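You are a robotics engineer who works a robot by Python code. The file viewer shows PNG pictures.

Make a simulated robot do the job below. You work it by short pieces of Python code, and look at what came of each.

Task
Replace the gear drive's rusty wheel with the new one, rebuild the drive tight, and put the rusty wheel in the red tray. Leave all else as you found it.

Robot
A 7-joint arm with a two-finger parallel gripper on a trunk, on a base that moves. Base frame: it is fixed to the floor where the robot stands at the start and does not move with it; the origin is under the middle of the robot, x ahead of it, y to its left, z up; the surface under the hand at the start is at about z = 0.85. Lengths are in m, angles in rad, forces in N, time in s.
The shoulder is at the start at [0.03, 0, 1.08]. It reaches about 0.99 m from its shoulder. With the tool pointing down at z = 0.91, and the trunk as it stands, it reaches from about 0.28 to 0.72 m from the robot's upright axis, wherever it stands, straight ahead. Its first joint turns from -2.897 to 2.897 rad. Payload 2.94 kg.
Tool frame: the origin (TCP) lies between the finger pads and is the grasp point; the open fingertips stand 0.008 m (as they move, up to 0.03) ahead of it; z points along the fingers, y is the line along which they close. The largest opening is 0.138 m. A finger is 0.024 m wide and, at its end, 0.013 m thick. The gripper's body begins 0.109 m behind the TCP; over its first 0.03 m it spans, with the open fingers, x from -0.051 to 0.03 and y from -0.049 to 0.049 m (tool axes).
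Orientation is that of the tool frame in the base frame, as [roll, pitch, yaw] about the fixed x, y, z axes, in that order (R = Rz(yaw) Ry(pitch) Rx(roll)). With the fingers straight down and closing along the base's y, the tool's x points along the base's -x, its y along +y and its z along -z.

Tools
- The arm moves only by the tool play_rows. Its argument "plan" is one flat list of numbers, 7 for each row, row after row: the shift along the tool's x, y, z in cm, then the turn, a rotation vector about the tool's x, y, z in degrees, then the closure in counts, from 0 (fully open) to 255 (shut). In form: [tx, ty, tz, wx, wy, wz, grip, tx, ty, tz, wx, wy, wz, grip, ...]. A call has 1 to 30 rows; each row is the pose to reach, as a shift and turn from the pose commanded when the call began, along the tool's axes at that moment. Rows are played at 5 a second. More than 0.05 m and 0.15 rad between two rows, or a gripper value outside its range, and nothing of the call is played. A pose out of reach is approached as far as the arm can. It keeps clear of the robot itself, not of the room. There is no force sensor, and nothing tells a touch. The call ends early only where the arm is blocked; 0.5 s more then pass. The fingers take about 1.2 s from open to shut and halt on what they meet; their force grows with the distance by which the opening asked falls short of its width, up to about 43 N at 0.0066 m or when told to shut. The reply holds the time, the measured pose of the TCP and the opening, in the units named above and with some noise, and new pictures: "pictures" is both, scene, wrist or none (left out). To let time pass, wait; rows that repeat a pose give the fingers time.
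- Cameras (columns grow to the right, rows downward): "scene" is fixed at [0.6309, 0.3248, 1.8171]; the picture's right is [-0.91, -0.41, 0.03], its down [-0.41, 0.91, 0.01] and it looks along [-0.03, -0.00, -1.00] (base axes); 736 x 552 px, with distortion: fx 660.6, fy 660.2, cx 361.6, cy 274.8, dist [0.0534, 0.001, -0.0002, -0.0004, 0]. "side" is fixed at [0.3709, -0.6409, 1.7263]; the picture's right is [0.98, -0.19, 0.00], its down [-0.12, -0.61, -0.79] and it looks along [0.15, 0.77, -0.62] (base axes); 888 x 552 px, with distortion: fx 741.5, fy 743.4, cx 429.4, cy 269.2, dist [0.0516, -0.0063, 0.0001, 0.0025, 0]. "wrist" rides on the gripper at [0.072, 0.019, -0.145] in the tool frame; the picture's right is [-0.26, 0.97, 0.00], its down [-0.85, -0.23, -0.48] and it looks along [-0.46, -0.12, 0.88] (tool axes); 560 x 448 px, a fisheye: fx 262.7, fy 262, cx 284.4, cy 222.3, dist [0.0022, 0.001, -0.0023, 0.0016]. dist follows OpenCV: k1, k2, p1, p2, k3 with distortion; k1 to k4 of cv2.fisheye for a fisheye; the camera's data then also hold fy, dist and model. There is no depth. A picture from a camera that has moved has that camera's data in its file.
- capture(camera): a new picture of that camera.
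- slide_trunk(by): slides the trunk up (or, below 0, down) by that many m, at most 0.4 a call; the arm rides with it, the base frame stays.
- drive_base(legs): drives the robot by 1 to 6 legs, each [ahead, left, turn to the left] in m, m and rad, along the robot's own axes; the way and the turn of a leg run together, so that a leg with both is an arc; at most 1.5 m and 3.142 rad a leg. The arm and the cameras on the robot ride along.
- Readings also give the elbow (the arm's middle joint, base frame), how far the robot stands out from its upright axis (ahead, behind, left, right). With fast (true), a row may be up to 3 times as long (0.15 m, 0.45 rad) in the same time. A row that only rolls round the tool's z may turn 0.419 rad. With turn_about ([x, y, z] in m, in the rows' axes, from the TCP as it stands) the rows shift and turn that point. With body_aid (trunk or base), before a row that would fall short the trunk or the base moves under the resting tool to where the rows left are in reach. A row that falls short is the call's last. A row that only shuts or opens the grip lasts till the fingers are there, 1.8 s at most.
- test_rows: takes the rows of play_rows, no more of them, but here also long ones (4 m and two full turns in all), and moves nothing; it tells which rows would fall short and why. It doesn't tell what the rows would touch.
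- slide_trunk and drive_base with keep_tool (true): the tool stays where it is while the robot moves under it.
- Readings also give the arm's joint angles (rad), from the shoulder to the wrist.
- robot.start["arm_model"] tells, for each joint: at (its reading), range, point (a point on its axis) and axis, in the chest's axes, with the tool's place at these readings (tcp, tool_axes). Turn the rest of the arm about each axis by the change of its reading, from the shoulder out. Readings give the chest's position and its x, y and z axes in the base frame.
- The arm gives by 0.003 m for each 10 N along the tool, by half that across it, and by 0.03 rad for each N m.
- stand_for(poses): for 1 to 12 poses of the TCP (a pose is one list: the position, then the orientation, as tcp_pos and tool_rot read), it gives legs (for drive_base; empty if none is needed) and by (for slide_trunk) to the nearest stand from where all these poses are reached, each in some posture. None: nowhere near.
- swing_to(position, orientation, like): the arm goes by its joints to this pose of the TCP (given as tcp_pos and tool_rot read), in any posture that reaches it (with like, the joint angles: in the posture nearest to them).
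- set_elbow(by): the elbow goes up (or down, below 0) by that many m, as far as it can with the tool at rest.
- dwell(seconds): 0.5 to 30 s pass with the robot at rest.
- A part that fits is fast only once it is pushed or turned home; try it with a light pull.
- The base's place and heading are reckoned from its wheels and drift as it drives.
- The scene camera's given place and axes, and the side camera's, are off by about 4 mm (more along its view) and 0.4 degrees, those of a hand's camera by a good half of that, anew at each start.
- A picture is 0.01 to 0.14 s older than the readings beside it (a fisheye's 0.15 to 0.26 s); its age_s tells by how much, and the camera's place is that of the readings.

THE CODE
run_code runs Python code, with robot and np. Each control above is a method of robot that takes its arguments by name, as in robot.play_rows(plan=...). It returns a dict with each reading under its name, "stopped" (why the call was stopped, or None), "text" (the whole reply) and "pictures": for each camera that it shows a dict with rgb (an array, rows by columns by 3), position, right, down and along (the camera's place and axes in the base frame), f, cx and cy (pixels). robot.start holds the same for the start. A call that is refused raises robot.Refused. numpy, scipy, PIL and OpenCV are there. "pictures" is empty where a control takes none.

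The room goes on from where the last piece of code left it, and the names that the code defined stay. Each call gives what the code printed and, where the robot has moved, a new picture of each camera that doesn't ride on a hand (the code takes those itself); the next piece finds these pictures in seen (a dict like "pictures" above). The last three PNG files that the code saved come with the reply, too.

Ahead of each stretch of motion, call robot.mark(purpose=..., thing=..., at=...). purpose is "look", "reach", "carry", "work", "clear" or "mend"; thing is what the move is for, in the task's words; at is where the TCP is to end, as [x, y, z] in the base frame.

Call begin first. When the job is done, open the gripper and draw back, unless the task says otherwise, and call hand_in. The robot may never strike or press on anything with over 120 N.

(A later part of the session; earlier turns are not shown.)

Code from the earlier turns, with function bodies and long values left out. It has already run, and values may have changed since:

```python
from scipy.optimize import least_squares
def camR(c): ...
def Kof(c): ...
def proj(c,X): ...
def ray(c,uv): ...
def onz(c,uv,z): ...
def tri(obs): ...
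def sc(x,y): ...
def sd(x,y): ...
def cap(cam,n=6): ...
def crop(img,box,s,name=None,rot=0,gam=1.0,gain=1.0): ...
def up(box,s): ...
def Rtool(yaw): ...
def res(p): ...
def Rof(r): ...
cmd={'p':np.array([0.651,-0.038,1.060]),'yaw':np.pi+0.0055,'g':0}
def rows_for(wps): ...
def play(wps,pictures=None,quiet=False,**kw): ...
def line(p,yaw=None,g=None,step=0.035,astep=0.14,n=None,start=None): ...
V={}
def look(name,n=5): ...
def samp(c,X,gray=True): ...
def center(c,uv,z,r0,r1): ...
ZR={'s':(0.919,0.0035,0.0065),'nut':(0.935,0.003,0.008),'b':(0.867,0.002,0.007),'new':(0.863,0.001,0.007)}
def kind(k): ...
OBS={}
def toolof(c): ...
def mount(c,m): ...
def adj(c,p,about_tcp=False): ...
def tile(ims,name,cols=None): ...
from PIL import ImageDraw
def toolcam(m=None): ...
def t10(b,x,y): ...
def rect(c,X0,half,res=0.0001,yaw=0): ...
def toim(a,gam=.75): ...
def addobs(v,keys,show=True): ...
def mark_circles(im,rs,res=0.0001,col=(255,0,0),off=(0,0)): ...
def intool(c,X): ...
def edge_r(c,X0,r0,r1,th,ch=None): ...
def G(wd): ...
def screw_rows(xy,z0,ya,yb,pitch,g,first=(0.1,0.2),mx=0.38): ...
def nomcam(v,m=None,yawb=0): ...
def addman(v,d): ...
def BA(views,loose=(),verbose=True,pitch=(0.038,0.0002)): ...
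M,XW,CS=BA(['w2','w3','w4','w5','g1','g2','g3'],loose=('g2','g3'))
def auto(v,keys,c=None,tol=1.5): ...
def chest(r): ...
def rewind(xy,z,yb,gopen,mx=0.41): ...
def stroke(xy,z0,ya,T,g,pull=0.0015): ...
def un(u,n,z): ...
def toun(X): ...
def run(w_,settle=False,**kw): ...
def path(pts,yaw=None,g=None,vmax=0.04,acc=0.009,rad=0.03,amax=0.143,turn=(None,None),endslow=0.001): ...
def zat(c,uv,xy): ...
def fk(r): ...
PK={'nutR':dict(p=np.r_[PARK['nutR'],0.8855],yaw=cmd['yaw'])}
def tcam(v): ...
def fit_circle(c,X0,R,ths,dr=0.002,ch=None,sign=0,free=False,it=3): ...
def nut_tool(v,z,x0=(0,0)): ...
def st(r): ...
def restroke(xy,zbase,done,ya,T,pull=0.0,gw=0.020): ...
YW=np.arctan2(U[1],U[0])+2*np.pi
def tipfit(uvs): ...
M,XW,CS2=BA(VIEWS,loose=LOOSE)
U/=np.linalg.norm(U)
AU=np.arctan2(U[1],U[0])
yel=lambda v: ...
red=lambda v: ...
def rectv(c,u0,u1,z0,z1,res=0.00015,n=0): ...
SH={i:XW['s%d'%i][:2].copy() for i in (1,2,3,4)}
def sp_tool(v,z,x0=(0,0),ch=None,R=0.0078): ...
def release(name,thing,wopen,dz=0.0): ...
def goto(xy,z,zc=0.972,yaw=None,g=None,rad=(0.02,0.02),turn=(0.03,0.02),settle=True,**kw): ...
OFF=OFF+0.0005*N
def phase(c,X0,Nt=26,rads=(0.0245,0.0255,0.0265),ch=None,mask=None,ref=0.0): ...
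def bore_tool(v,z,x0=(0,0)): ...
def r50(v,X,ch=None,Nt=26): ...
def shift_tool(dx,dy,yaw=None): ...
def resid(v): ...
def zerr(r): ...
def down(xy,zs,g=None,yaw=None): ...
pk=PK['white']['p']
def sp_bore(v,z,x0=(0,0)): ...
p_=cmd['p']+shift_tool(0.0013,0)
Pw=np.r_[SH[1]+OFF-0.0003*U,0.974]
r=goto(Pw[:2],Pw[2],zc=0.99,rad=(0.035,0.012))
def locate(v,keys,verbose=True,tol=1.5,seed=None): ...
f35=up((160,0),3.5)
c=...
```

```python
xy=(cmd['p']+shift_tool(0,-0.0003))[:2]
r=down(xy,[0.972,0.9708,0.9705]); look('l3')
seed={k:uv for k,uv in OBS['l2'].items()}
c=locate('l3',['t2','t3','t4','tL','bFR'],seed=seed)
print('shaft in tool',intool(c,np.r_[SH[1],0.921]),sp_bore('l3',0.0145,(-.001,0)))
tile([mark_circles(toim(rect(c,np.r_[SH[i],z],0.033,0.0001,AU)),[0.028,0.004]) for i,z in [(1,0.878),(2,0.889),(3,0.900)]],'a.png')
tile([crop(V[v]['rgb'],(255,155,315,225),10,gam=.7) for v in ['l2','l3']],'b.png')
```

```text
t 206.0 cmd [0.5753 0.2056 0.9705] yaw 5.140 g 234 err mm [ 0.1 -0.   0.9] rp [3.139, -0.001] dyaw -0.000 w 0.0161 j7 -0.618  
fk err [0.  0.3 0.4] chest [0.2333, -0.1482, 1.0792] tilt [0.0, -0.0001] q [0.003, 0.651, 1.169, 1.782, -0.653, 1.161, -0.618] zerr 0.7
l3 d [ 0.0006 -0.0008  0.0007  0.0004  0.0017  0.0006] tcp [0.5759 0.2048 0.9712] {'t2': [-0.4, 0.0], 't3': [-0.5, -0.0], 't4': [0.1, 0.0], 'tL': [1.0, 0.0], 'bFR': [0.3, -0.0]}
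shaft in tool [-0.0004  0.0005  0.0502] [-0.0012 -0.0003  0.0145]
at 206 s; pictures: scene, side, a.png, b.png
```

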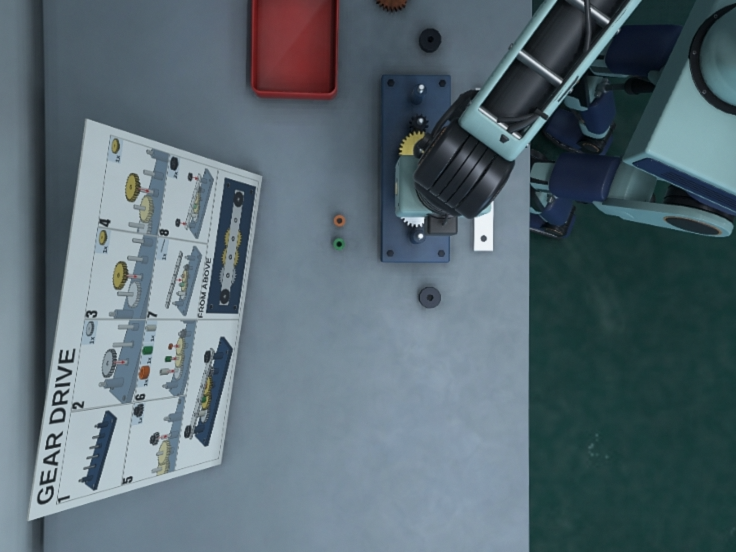

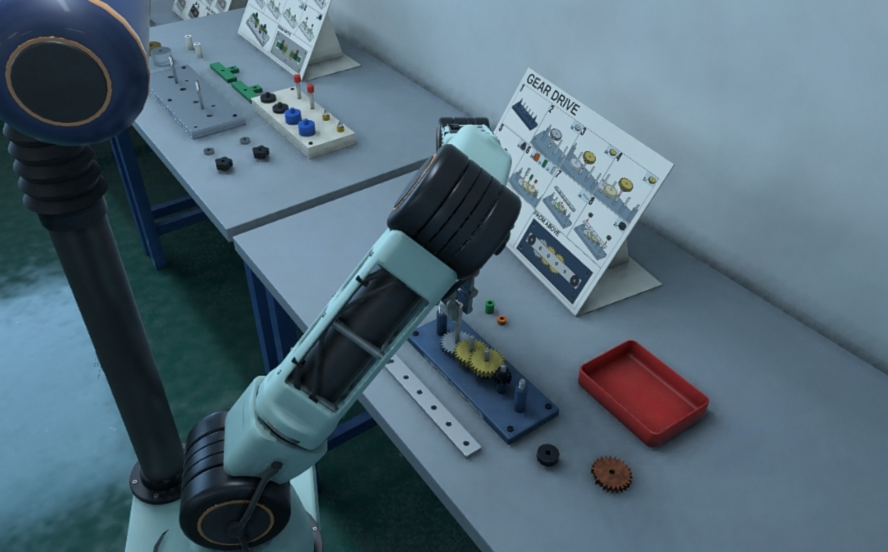

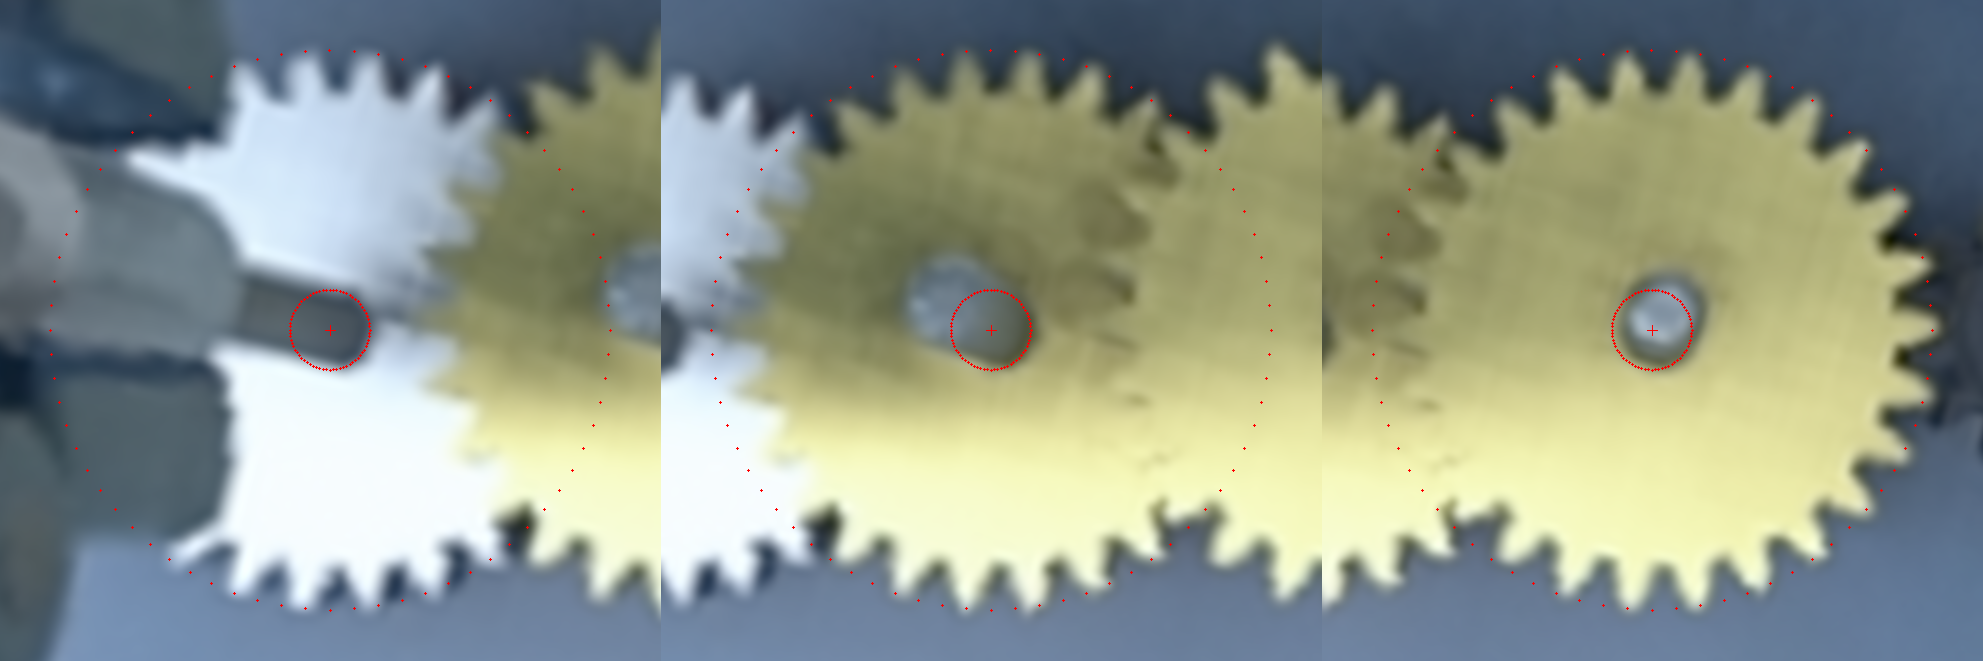

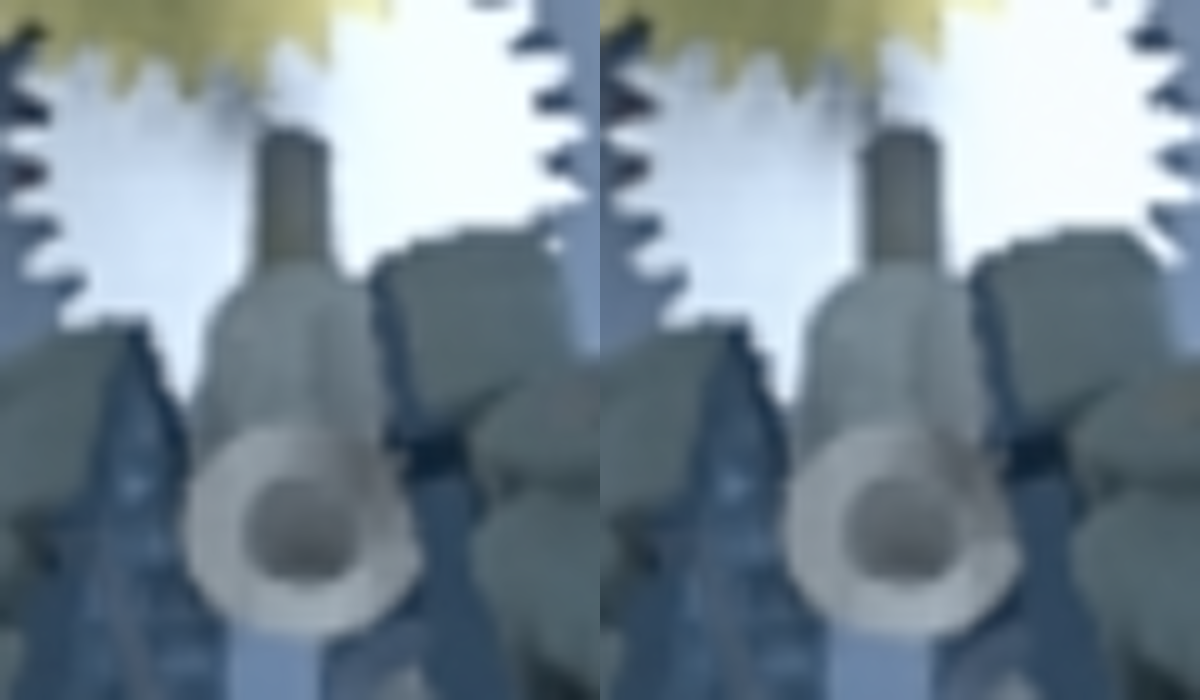

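```python
xy=(cmd['p']+shift_tool(0.0011,0.0006))[:2]
r=down(xy,[0.9695,0.9675,0.965,0.962])
ok=zerr(r)<0.0018
if ok: r=down(xy,[0.956,0.946,0.936,0.929,0.9255,0.9238])
look('l4')
tile([crop(V[v]['rgb'],(255,165,315,225),10,gam=.7) for v in ['wh2','l4']],'b.png')
```

```text
t 207.3 cmd [0.5752 0.2044 0.962 ] yaw 5.140 g 234 err mm [-1.  -0.6 -0.6] rp [3.139, -0.001] dyaw -0.000 w 0.0161 j7 -0.611  
fk err [ 0.3  0.5 -0.7] chest [0.2334, -0.1482, 1.0792] tilt [0.0, 0.0] q [-0.003, 0.66, 1.155, 1.796, -0.665, 1.141, -0.611] zerr -0.6
t 208.6 cmd [0.5752 0.2044 0.9238] yaw 5.140 g 234 err mm [ 0.4 -1.1 -0.6] rp [3.137, -0.001] dyaw -0.000 w 0.0161 j7 -0.565  
fk err [-1.3 -1.5 -0.5] chest [0.2323, -0.1504, 1.0791] tilt [0.0001, 0.0] q [-0.033, 0.717, 1.11, 1.834, -0.731, 1.075, -0.565] zerr -0.5
at 209 s; pictures: scene, side, b.png
```

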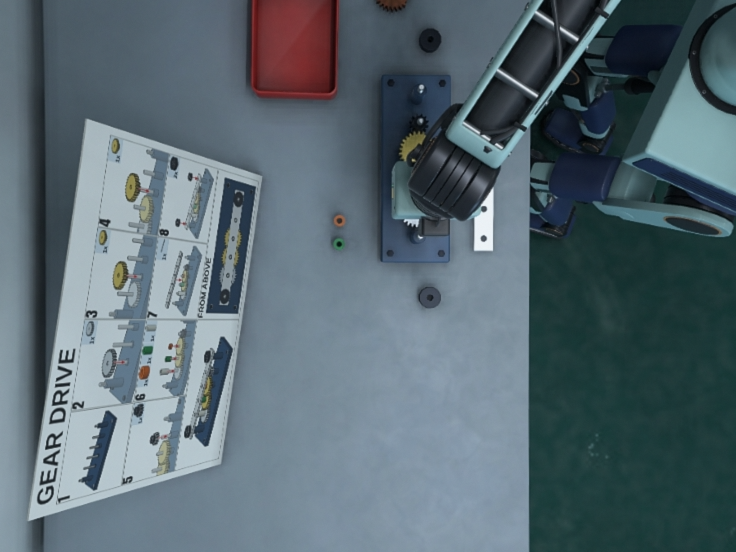

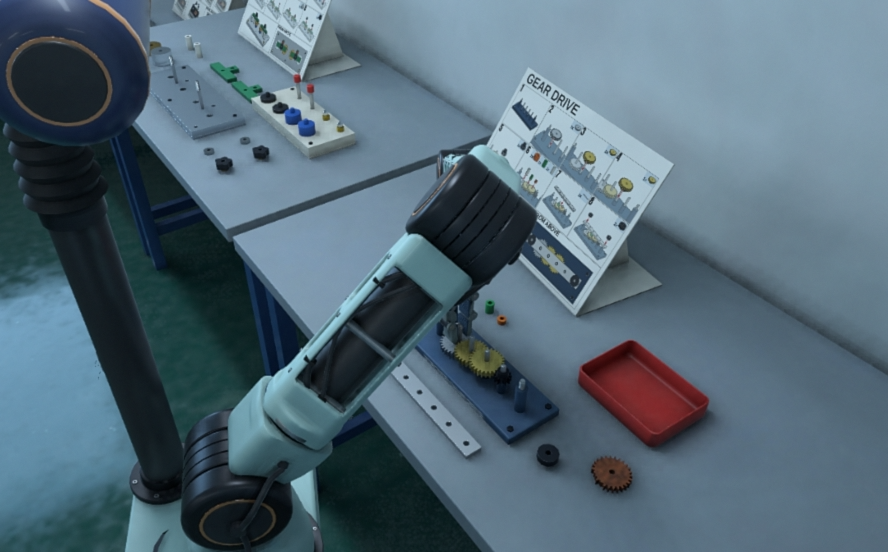

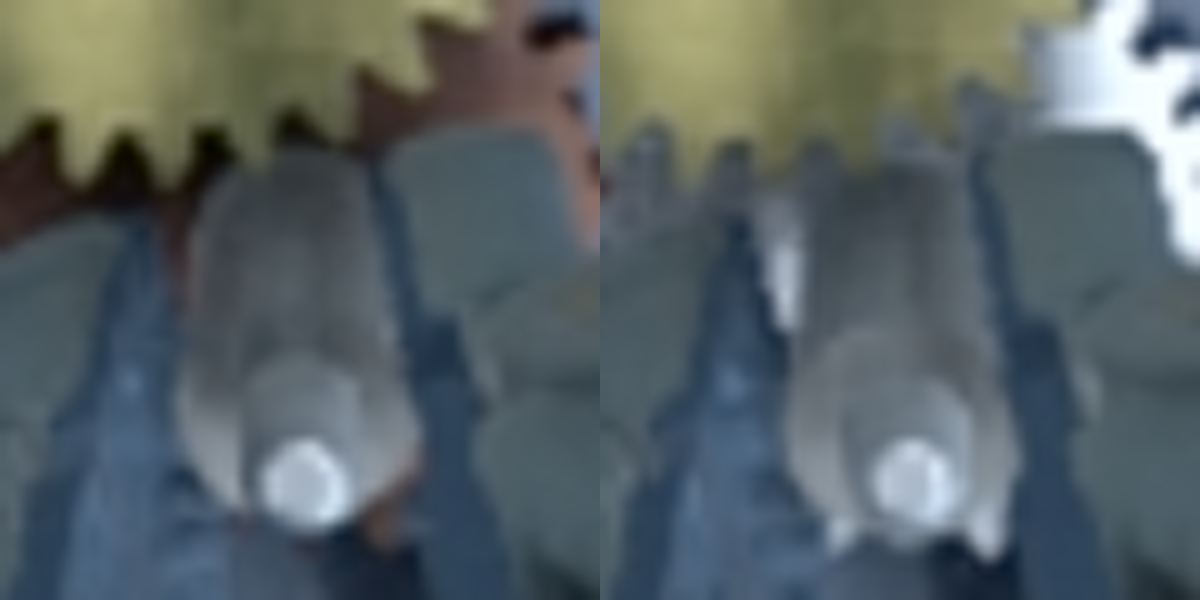

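```python
def goto(xy,z,zc=0.972,yaw=None,g=None,rad=(0.02,0.02),turn=(0.03,0.02),**kw):
    w_=path([np.r_[cmd['p'][:2],zc],np.r_[xy,zc],np.r_[xy,z+0.0012]],yaw=yaw,g=g,rad=list(rad),turn=turn,**kw)
    w_+=[(np.r_[xy,z+d],w_[-1][1],w_[-1][2]) for d in (0.0003,0.00005,0)]
    r=run(w_); print(st(r)); return r
r=release('whiteon','white spacer',0.030); print(st(r))
pk=PK['green']['p']
robot.mark(purpose="reach",thing="green spacer",at=pk.tolist())
r=goto(pk[:2],pk[2]+0.0008,zc=0.968); look('m1')
print(sp_bore('m1',0.0215))
tile([crop(V[v]['rgb'],(255,165,315,225),8,gam=.7) for v in ['wh1','whiteon_rel','green_rel','m1']],'b.png')
crop(V['m1']['rgb'],(0,0,560,448),2.5,'a.png')
```

```text
t 209.4 cmd [0.5752 0.2044 0.9238] yaw 5.140 g 199 err mm [ 0.3 -1.2 -0.7] rp [3.137, -0.001] dyaw -0.000 w 0.03 j7 -0.565  
fk err [-1.2 -1.  -0.4] chest [0.2323, -0.1504, 1.0791] tilt [0.0, 0.0] q [-0.033, 0.717, 1.11, 1.834, -0.731, 1.073, -0.565]
t 212.8 cmd [0.6534 0.2989 0.8916] yaw 5.140 g 199 err mm [-0.3  1.3  0.6] rp [3.137, -0.001] dyaw -0.000 w 0.03 j7 -0.665  
    chest [0.2329, -0.1494, 1.0801] tilt [-0.0001, 0.0001]
fk err [-0.9  0.5  0. ] chest [0.2329, -0.1494, 1.0801] tilt [-0.0001, 0.0001] q [-0.321, 0.995, 0.96, 1.33, -0.815, 1.229, -0.665]
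[ 0.0006 -0.0001  0.0215]
at 213 s; pictures: scene, side, b.png, a.png
```

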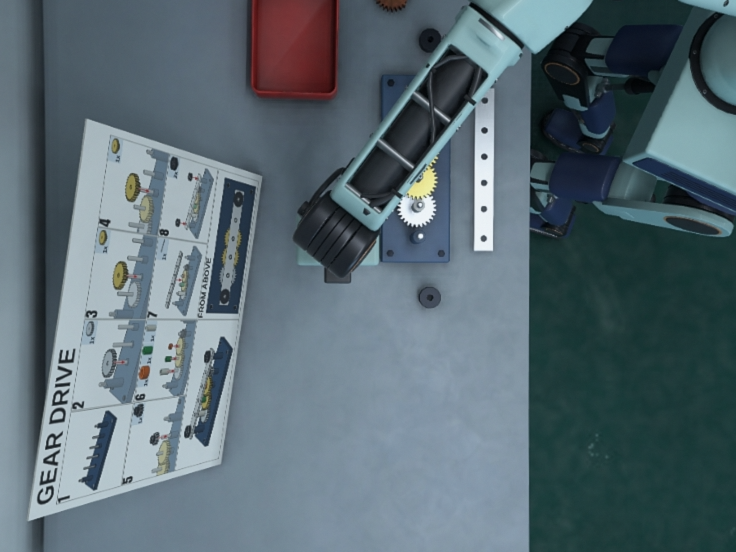

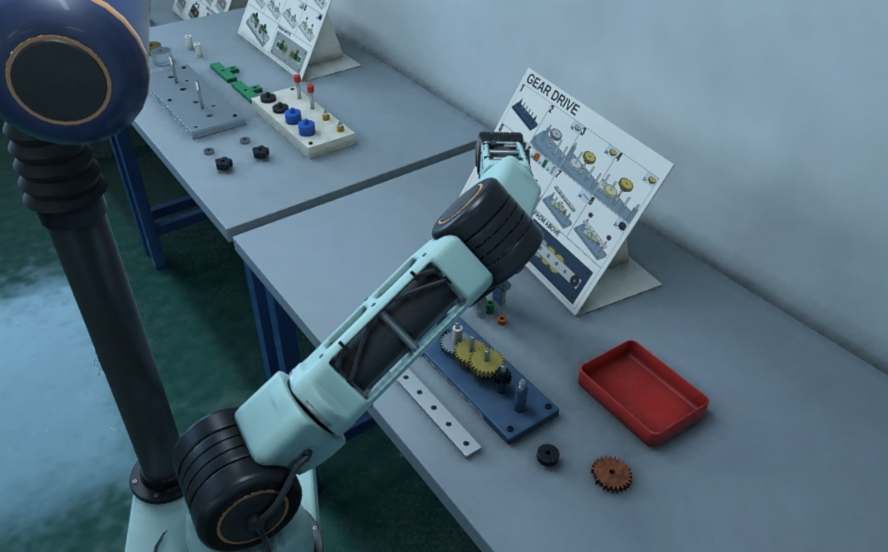

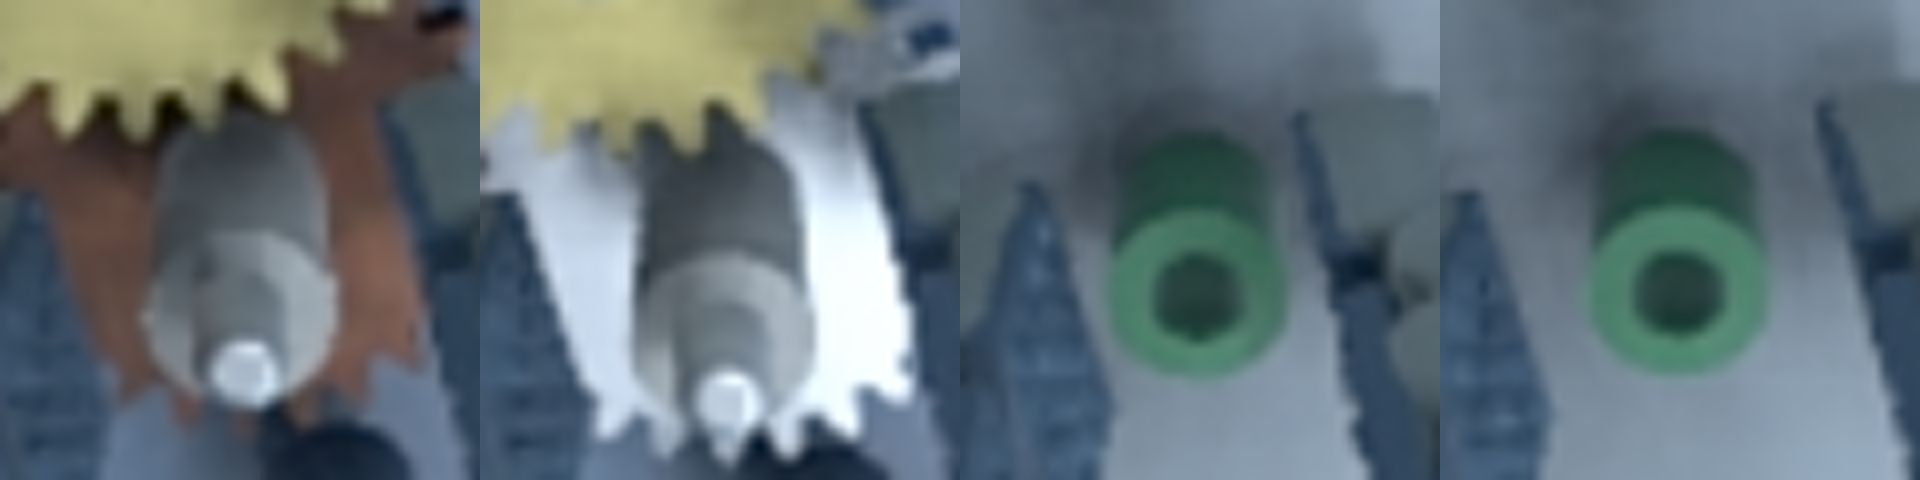

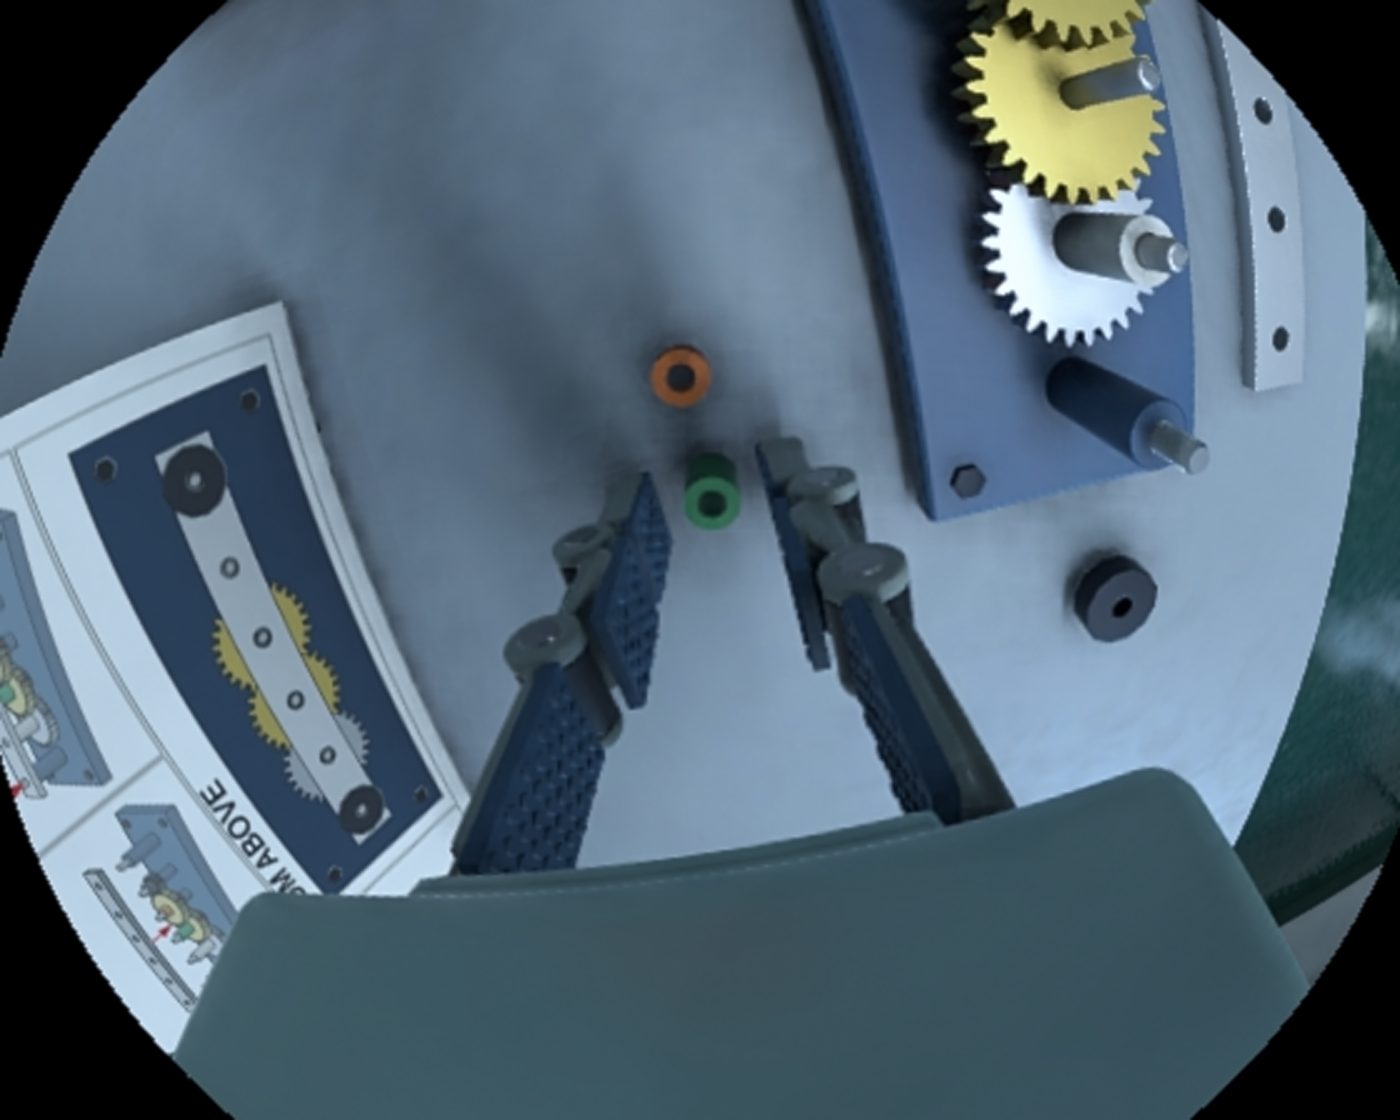

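```python
r=play([(cmd['p'],YW,G(0.011))]); print(st(r))
assert 0.014<r['gripper_width']<0.018
Pg=np.r_[SH[2]+OFF-0.0002*U,0.9675]
robot.mark(purpose="carry",thing="green spacer, onto shaft 2",at=[*Pg[:2],0.932])
r=goto(Pg[:2],Pg[2],zc=0.985,rad=(0.035,0.012)); look('m2')
print('bore',sp_bore('m2',0.022), sp_bore('gr3',0.022))
c=locate('gr2',['t1','t2','t3','t4','tR','tL','bFR','bNR']); print('  shaft in tool',intool(c,np.r_[SH[2],0.9095]))
c=locate('m2',['t3','t4','tR','tL','bFR','bNR']); print('  shaft in tool',intool(c,np.r_[SH[2],0.921]))
crop(V['m2']['rgb'],(160,0,400,340),3.5,'a.png',gam=.8)
tile([mark_circles(toim(rect(c,np.r_[SH[i],z],0.033,0.0001,AU)),[0.028,0.004]) for i,z in [(2,0.889),(3,0.900)]],'b.png')
```

```text
t 213.8 cmd [0.6534 0.2989 0.8916] yaw 5.140 g 234 err mm [-0.3  1.3  0.6] rp [3.137, -0.001] dyaw -0.000 w 0.0162 j7 -0.665  
fk err [-0.8  0.5  0. ] chest [0.233, -0.1494, 1.0801] tilt [0.0, 0.0] q [-0.321, 0.995, 0.96, 1.33, -0.815, 1.229, -0.665]
t 216.9 cmd [0.5908 0.1709 0.9675] yaw 5.140 g 234 err mm [-0.2  0.6 -0.7] rp [3.137, -0.001] dyaw -0.000 w 0.0162 j7 -0.681  
    chest [0.2325, -0.1484, 1.0806] tilt [0.0, 0.0]
fk err [-1.1  1.1  1.5] chest [0.2325, -0.1484, 1.0806] tilt [0.0, 0.0] q [0.117, 0.635, 1.199, 1.836, -0.653, 1.14, -0.681]
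bore [ 0.0017 -0.0007  0.022 ] [ 0.     -0.0005  0.022 ]
gr2 d [ 0.0003 -0.      0.0001 -0.0009  0.0011 -0.0037] tcp [0.5912 0.1707 0.9311] {'t1': [0.1, 0.1], 't2': [-0.0, -0.0], 't3': [-1.4, 0.3], 't4': [0.1, -0.1], 'tR': [-0.1, -0.0], 'tL': [0.1, -0.1], 'bFR': [0.2, -0.0]}
  shaft in tool [0.0001 0.0003 0.0216]
m2 d [ 0.0002 -0.0004 -0.0009 -0.0029  0.0017  0.0005] tcp [0.591  0.1705 0.9666] {'t3': [-1.4, -0.0], 't4': [0.1, 0.1], 'tR': [-0.2, 0.1], 'tL': [0.3, -0.1], 'bFR': [0.1, -0.2], 'bNR': [0.3, -0.0]}
  shaft in tool [-0.0001 -0.0001  0.0456]
at 217 s; pictures: scene, side, a.png, b.png
```

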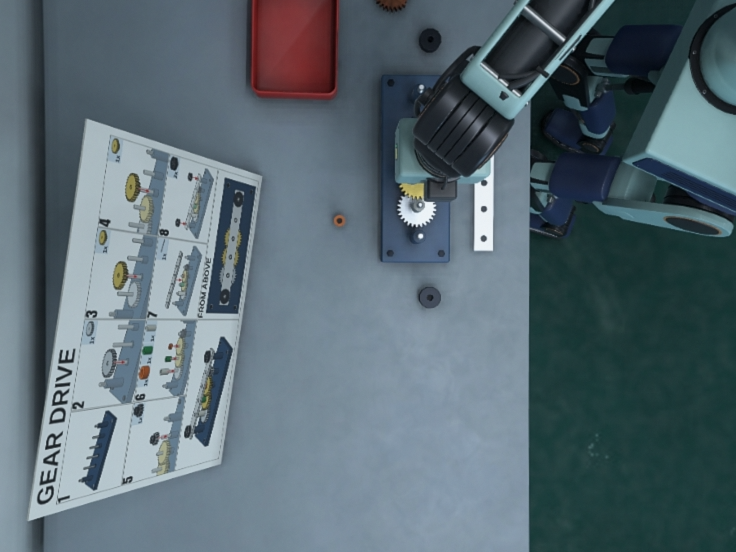

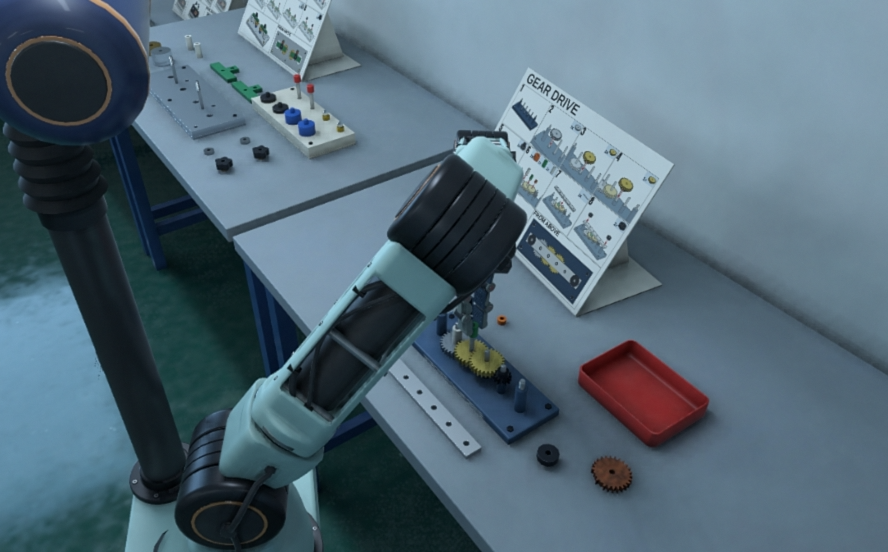

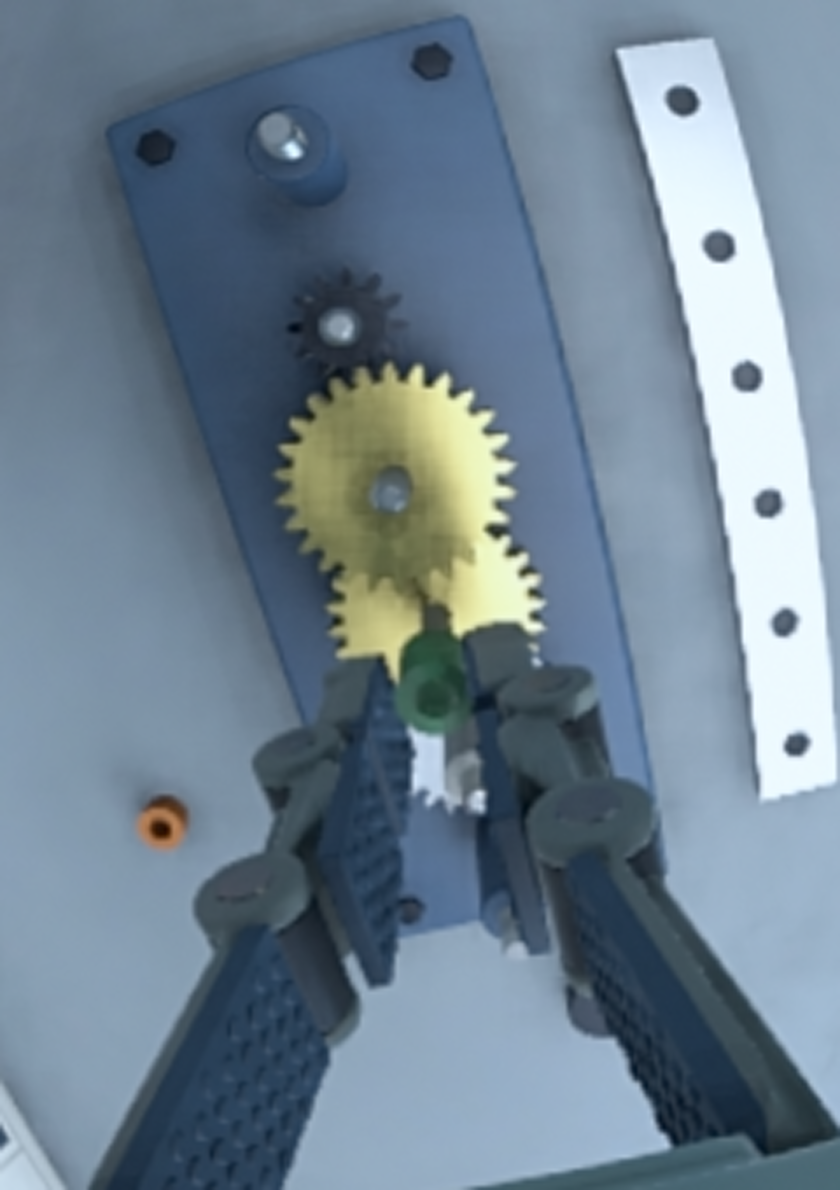

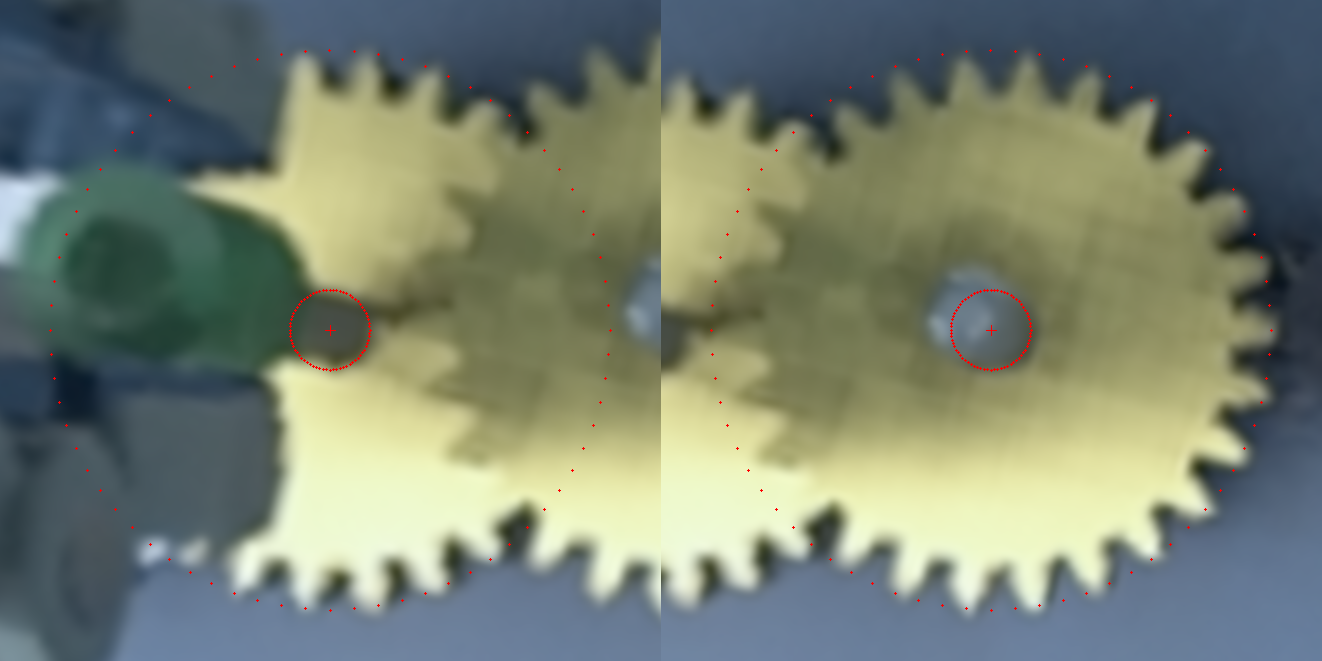

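```python
def over(v,circles,box=(255,165,315,225),s=10,gam=.6):
    im=crop(V[v]['rgb'],box,s,gam=gam); dr=ImageDraw.Draw(im); tc=toolcam(); th=np.radians(np.arange(0,360,8))
    for (x,y,z,R) in circles:
        for u_,v_ in proj(tc,np.c_[x+R*np.cos(th),y+R*np.sin(th),z+0*th]):
            X_=(u_-box[0]+.5)*s; Y_=(v_-box[1]+.5)*s; dr.ellipse([X_-1.2,Y_-1.2,X_+1.2,Y_+1.2],fill=(255,0,0))
    return im
cs=[(0,0,0.022,0.008),(0,0,0.022,0.0042),(0,0,0.0425,0.008)]
tile([over(v,cs) for v in ['gr3','m1','m2']],'a.png')
```

```text
at 217 s; pictures: a.png
```

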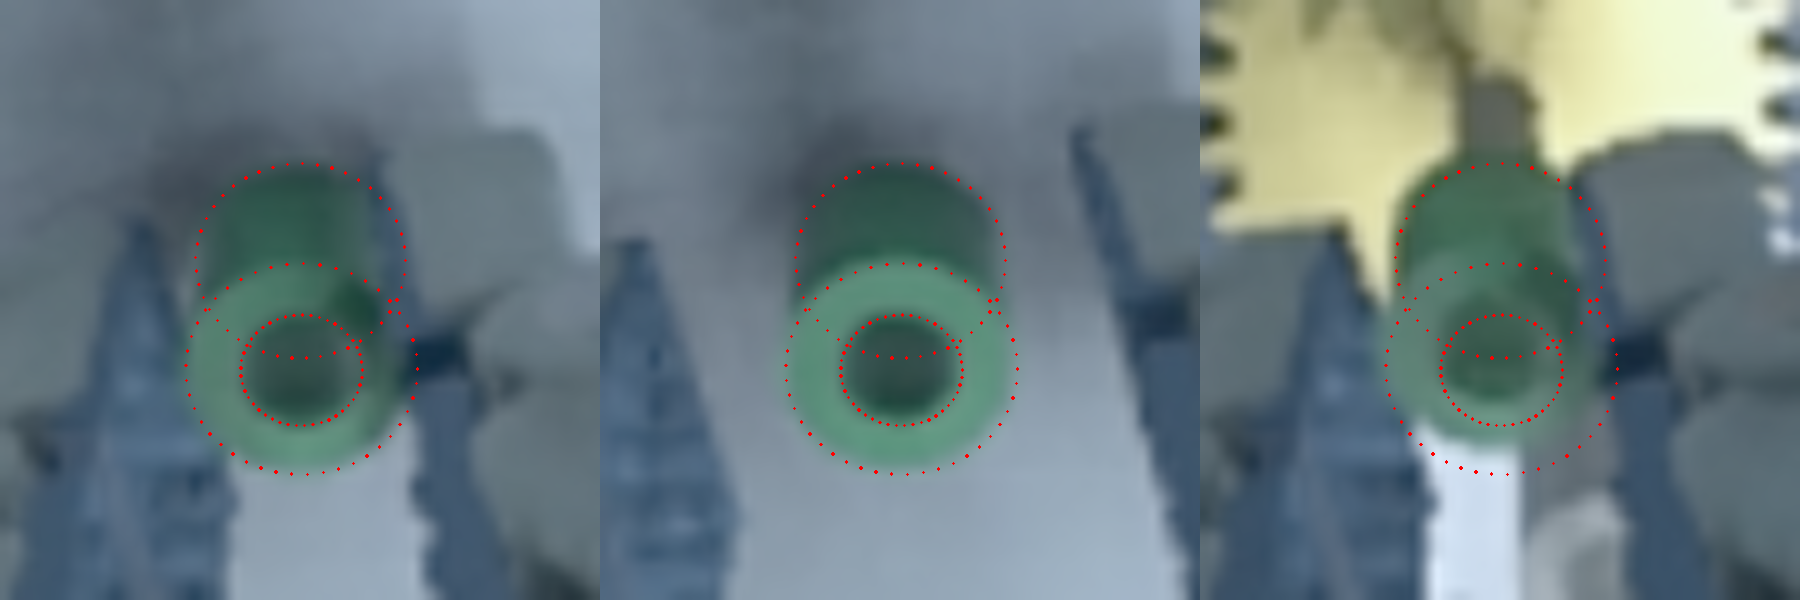

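```python
xy=(cmd['p']+shift_tool(-0.0010,0.0002))[:2]
r=down(xy,[0.967,0.9655,0.9635,0.961,0.9585]); look('m3')
ok=zerr(r)<0.002
tile([over(v,cs) for v in ['m2','m3']],'a.png')
Xb=sp_bore('m3',0.022,(0.0015,0)); print(Xb)
if ok and abs(Xb[0]-0.0015)<0.0015:
    r=down(xy,[0.953,0.945,0.938,0.934,0.932]); look('m4')
    tile([over(v,cs) for v in ['m3','m4','gr2']],'a.png')
```

```text
t 218.2 cmd [0.5902 0.1717 0.9585] yaw 5.140 g 234 err mm [-0.9  0.1 -1.1] rp [3.139, -0.001] dyaw -0.000 w 0.0162 j7 -0.668  
fk err [-1.   0.3  0.3] chest [0.2326, -0.1483, 1.0806] tilt [0.0001, 0.0001] q [0.108, 0.644, 1.183, 1.852, -0.667, 1.115, -0.668] zerr -0.4
[ 0.0018 -0.0007  0.022 ]
t 219.5 cmd [0.5902 0.1717 0.932 ] yaw 5.140 g 234 err mm [-0.6  0.1  0. ] rp [3.137, -0.001] dyaw -0.000 w 0.0162 j7 -0.642  
fk err [-1.2  1.   0.8] chest [0.2325, -0.1485, 1.0806] tilt [0.0, 0.0] q [0.075, 0.677, 1.136, 1.876, -0.705, 1.065, -0.642] zerr 0.4
at 220 s; pictures: scene, side, a.png
```

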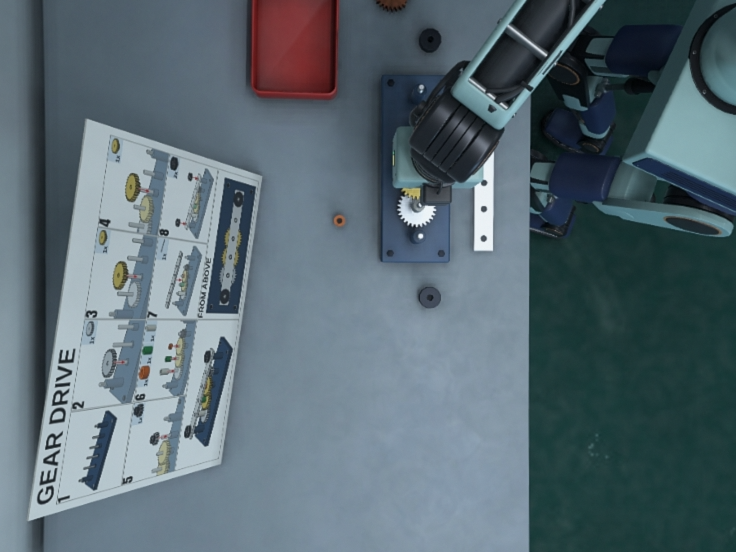

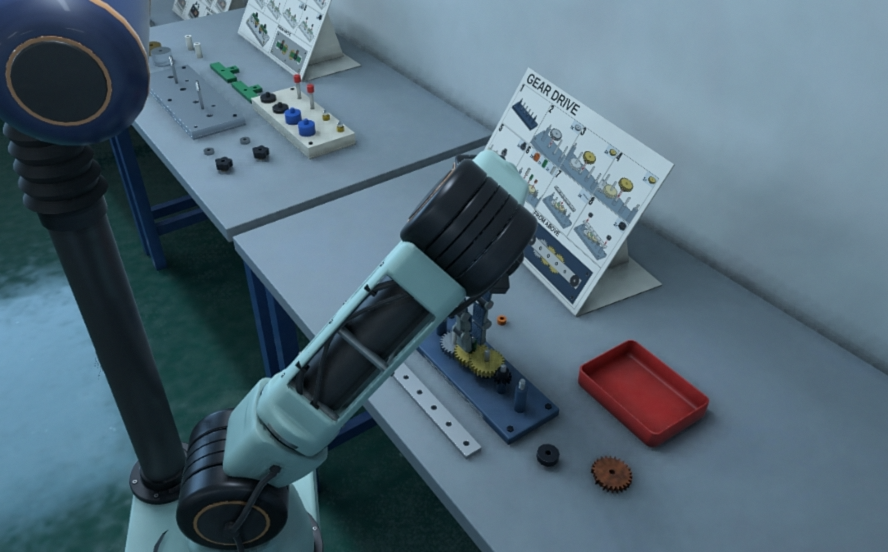

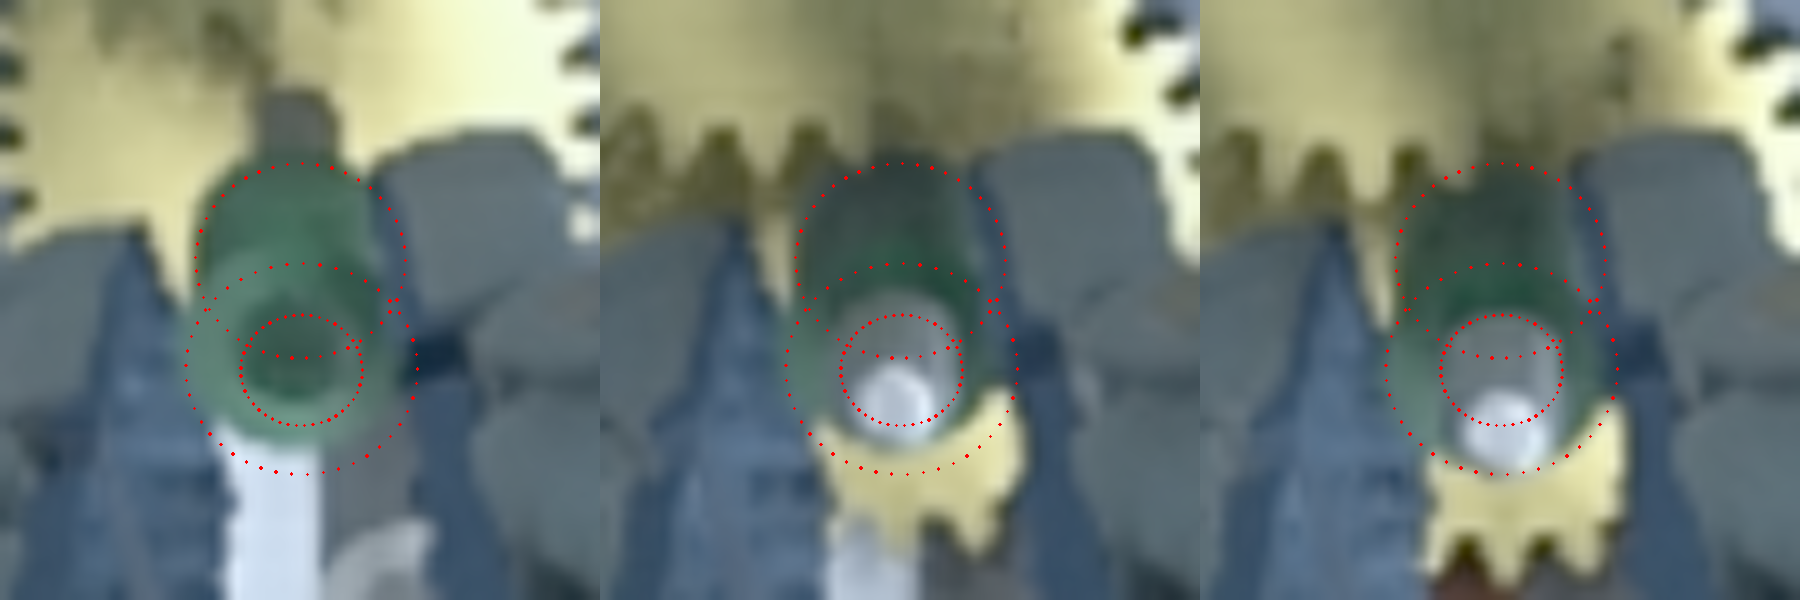

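```python
r=release('greenon','green spacer',0.030); print(st(r))
pk=PK['orange']['p']+shift_tool(0.0008,0)
robot.mark(purpose="reach",thing="orange spacer",at=pk.tolist())
r=goto(pk[:2],pk[2]-0.0003,zc=0.968); look('or1')
Xb=sp_bore('or1',0.022); print(Xb)
assert np.abs(Xb[:2]).max()<0.002
r=play([(cmd['p'],YW,G(0.011))]); print(st(r))
assert 0.014<r['gripper_width']<0.018
Po=np.r_[SH[3]+OFF-0.0003*U,0.957]
robot.mark(purpose="carry",thing="orange spacer, onto shaft 3",at=[*Po[:2],0.932])
r=goto(Po[:2],Po[2],zc=0.975,rad=(0.035,0.012)); look('or2')
print('bore',sp_bore('or2',0.022), sp_bore('o3',0.022))
c=locate('or2',['t4','tR','tL','bFR','bNR','bFL']); print('  shaft in tool',intool(c,np.r_[SH[3],0.921]))
crop(V['or2']['rgb'],(160,0,400,340),3.5,'a.png',gam=.8)
cs=[(0,0,0.022,0.008),(0,0,0.022,0.0042),(0,0,0.0315,0.008)]
tile([over(v,cs) for v in ['o3','or1','or2']],'b.png')
```

```text
t 220.1 cmd [0.5902 0.1717 0.932 ] yaw 5.140 g 199 err mm [-0.6  0.1 -0.1] rp [3.137, -0.001] dyaw -0.000 w 0.0301 j7 -0.642  
fk err [-1.2  1.1  0.8] chest [0.2325, -0.1484, 1.0806] tilt [0.0, 0.0] q [0.075, 0.677, 1.136, 1.876, -0.705, 1.065, -0.642]
t 223.2 cmd [0.6682 0.2663 0.881 ] yaw 5.140 g 199 err mm [-2.2  1.7  0.5] rp [3.137, -0.001] dyaw -0.000 w 0.0301 j7 -0.693  
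    chest [0.2325, -0.1484, 1.0807] tilt [0.0, 0.0]
fk err [-1.7  1.5  1. ] chest [0.2325, -0.1484, 1.0807] tilt [0.0, 0.0] q [-0.236, 0.979, 0.962, 1.41, -0.824, 1.183, -0.693]
[-0.0003 -0.0002  0.022 ]
t 224.3 cmd [0.6682 0.2663 0.881 ] yaw 5.140 g 234 err mm [-2.2  1.7  0.4] rp [3.137, -0.001] dyaw -0.000 w 0.0161 j7 -0.693  
fk err [-1.7  1.5  1. ] chest [0.2325, -0.1484, 1.0807] tilt [0.0, 0.0] q [-0.236, 0.979, 0.962, 1.41, -0.824, 1.183, -0.693]
t 227.4 cmd [0.6064 0.1365 0.957 ] yaw 5.140 g 234 err mm [1.6 0.4 0.6] rp [3.137, -0.001] dyaw -0.000 w 0.0161 j7 -0.752  
    chest [0.2325, -0.1484, 1.0804] tilt [0.0, 0.0]
fk err [-0.5  1.4  1.7] chest [0.2325, -0.1484, 1.0804] tilt [0.0, 0.0] q [0.215, 0.62, 1.196, 1.888, -0.651, 1.098, -0.752]
bore [0.0018 0.0006 0.022 ] [ 0.0008 -0.0001  0.022 ]
or2 d [ 0.0004  0.0001  0.0001 -0.0007  0.0014 -0.0037] tcp [0.6069 0.1366 0.9571] {'t4': [0.4, 1.3], 'tR': [-0.6, -0.2], 'tL': [-0.3, -0.2], 'bFR': [0.2, -0.2], 'bNR': [-0.1, 0.1], 'bFL': [0.2, 0.2]}
  shaft in tool [0.0005 0.0004 0.0361]
at 227 s; pictures: scene, side, a.png, b.png
```

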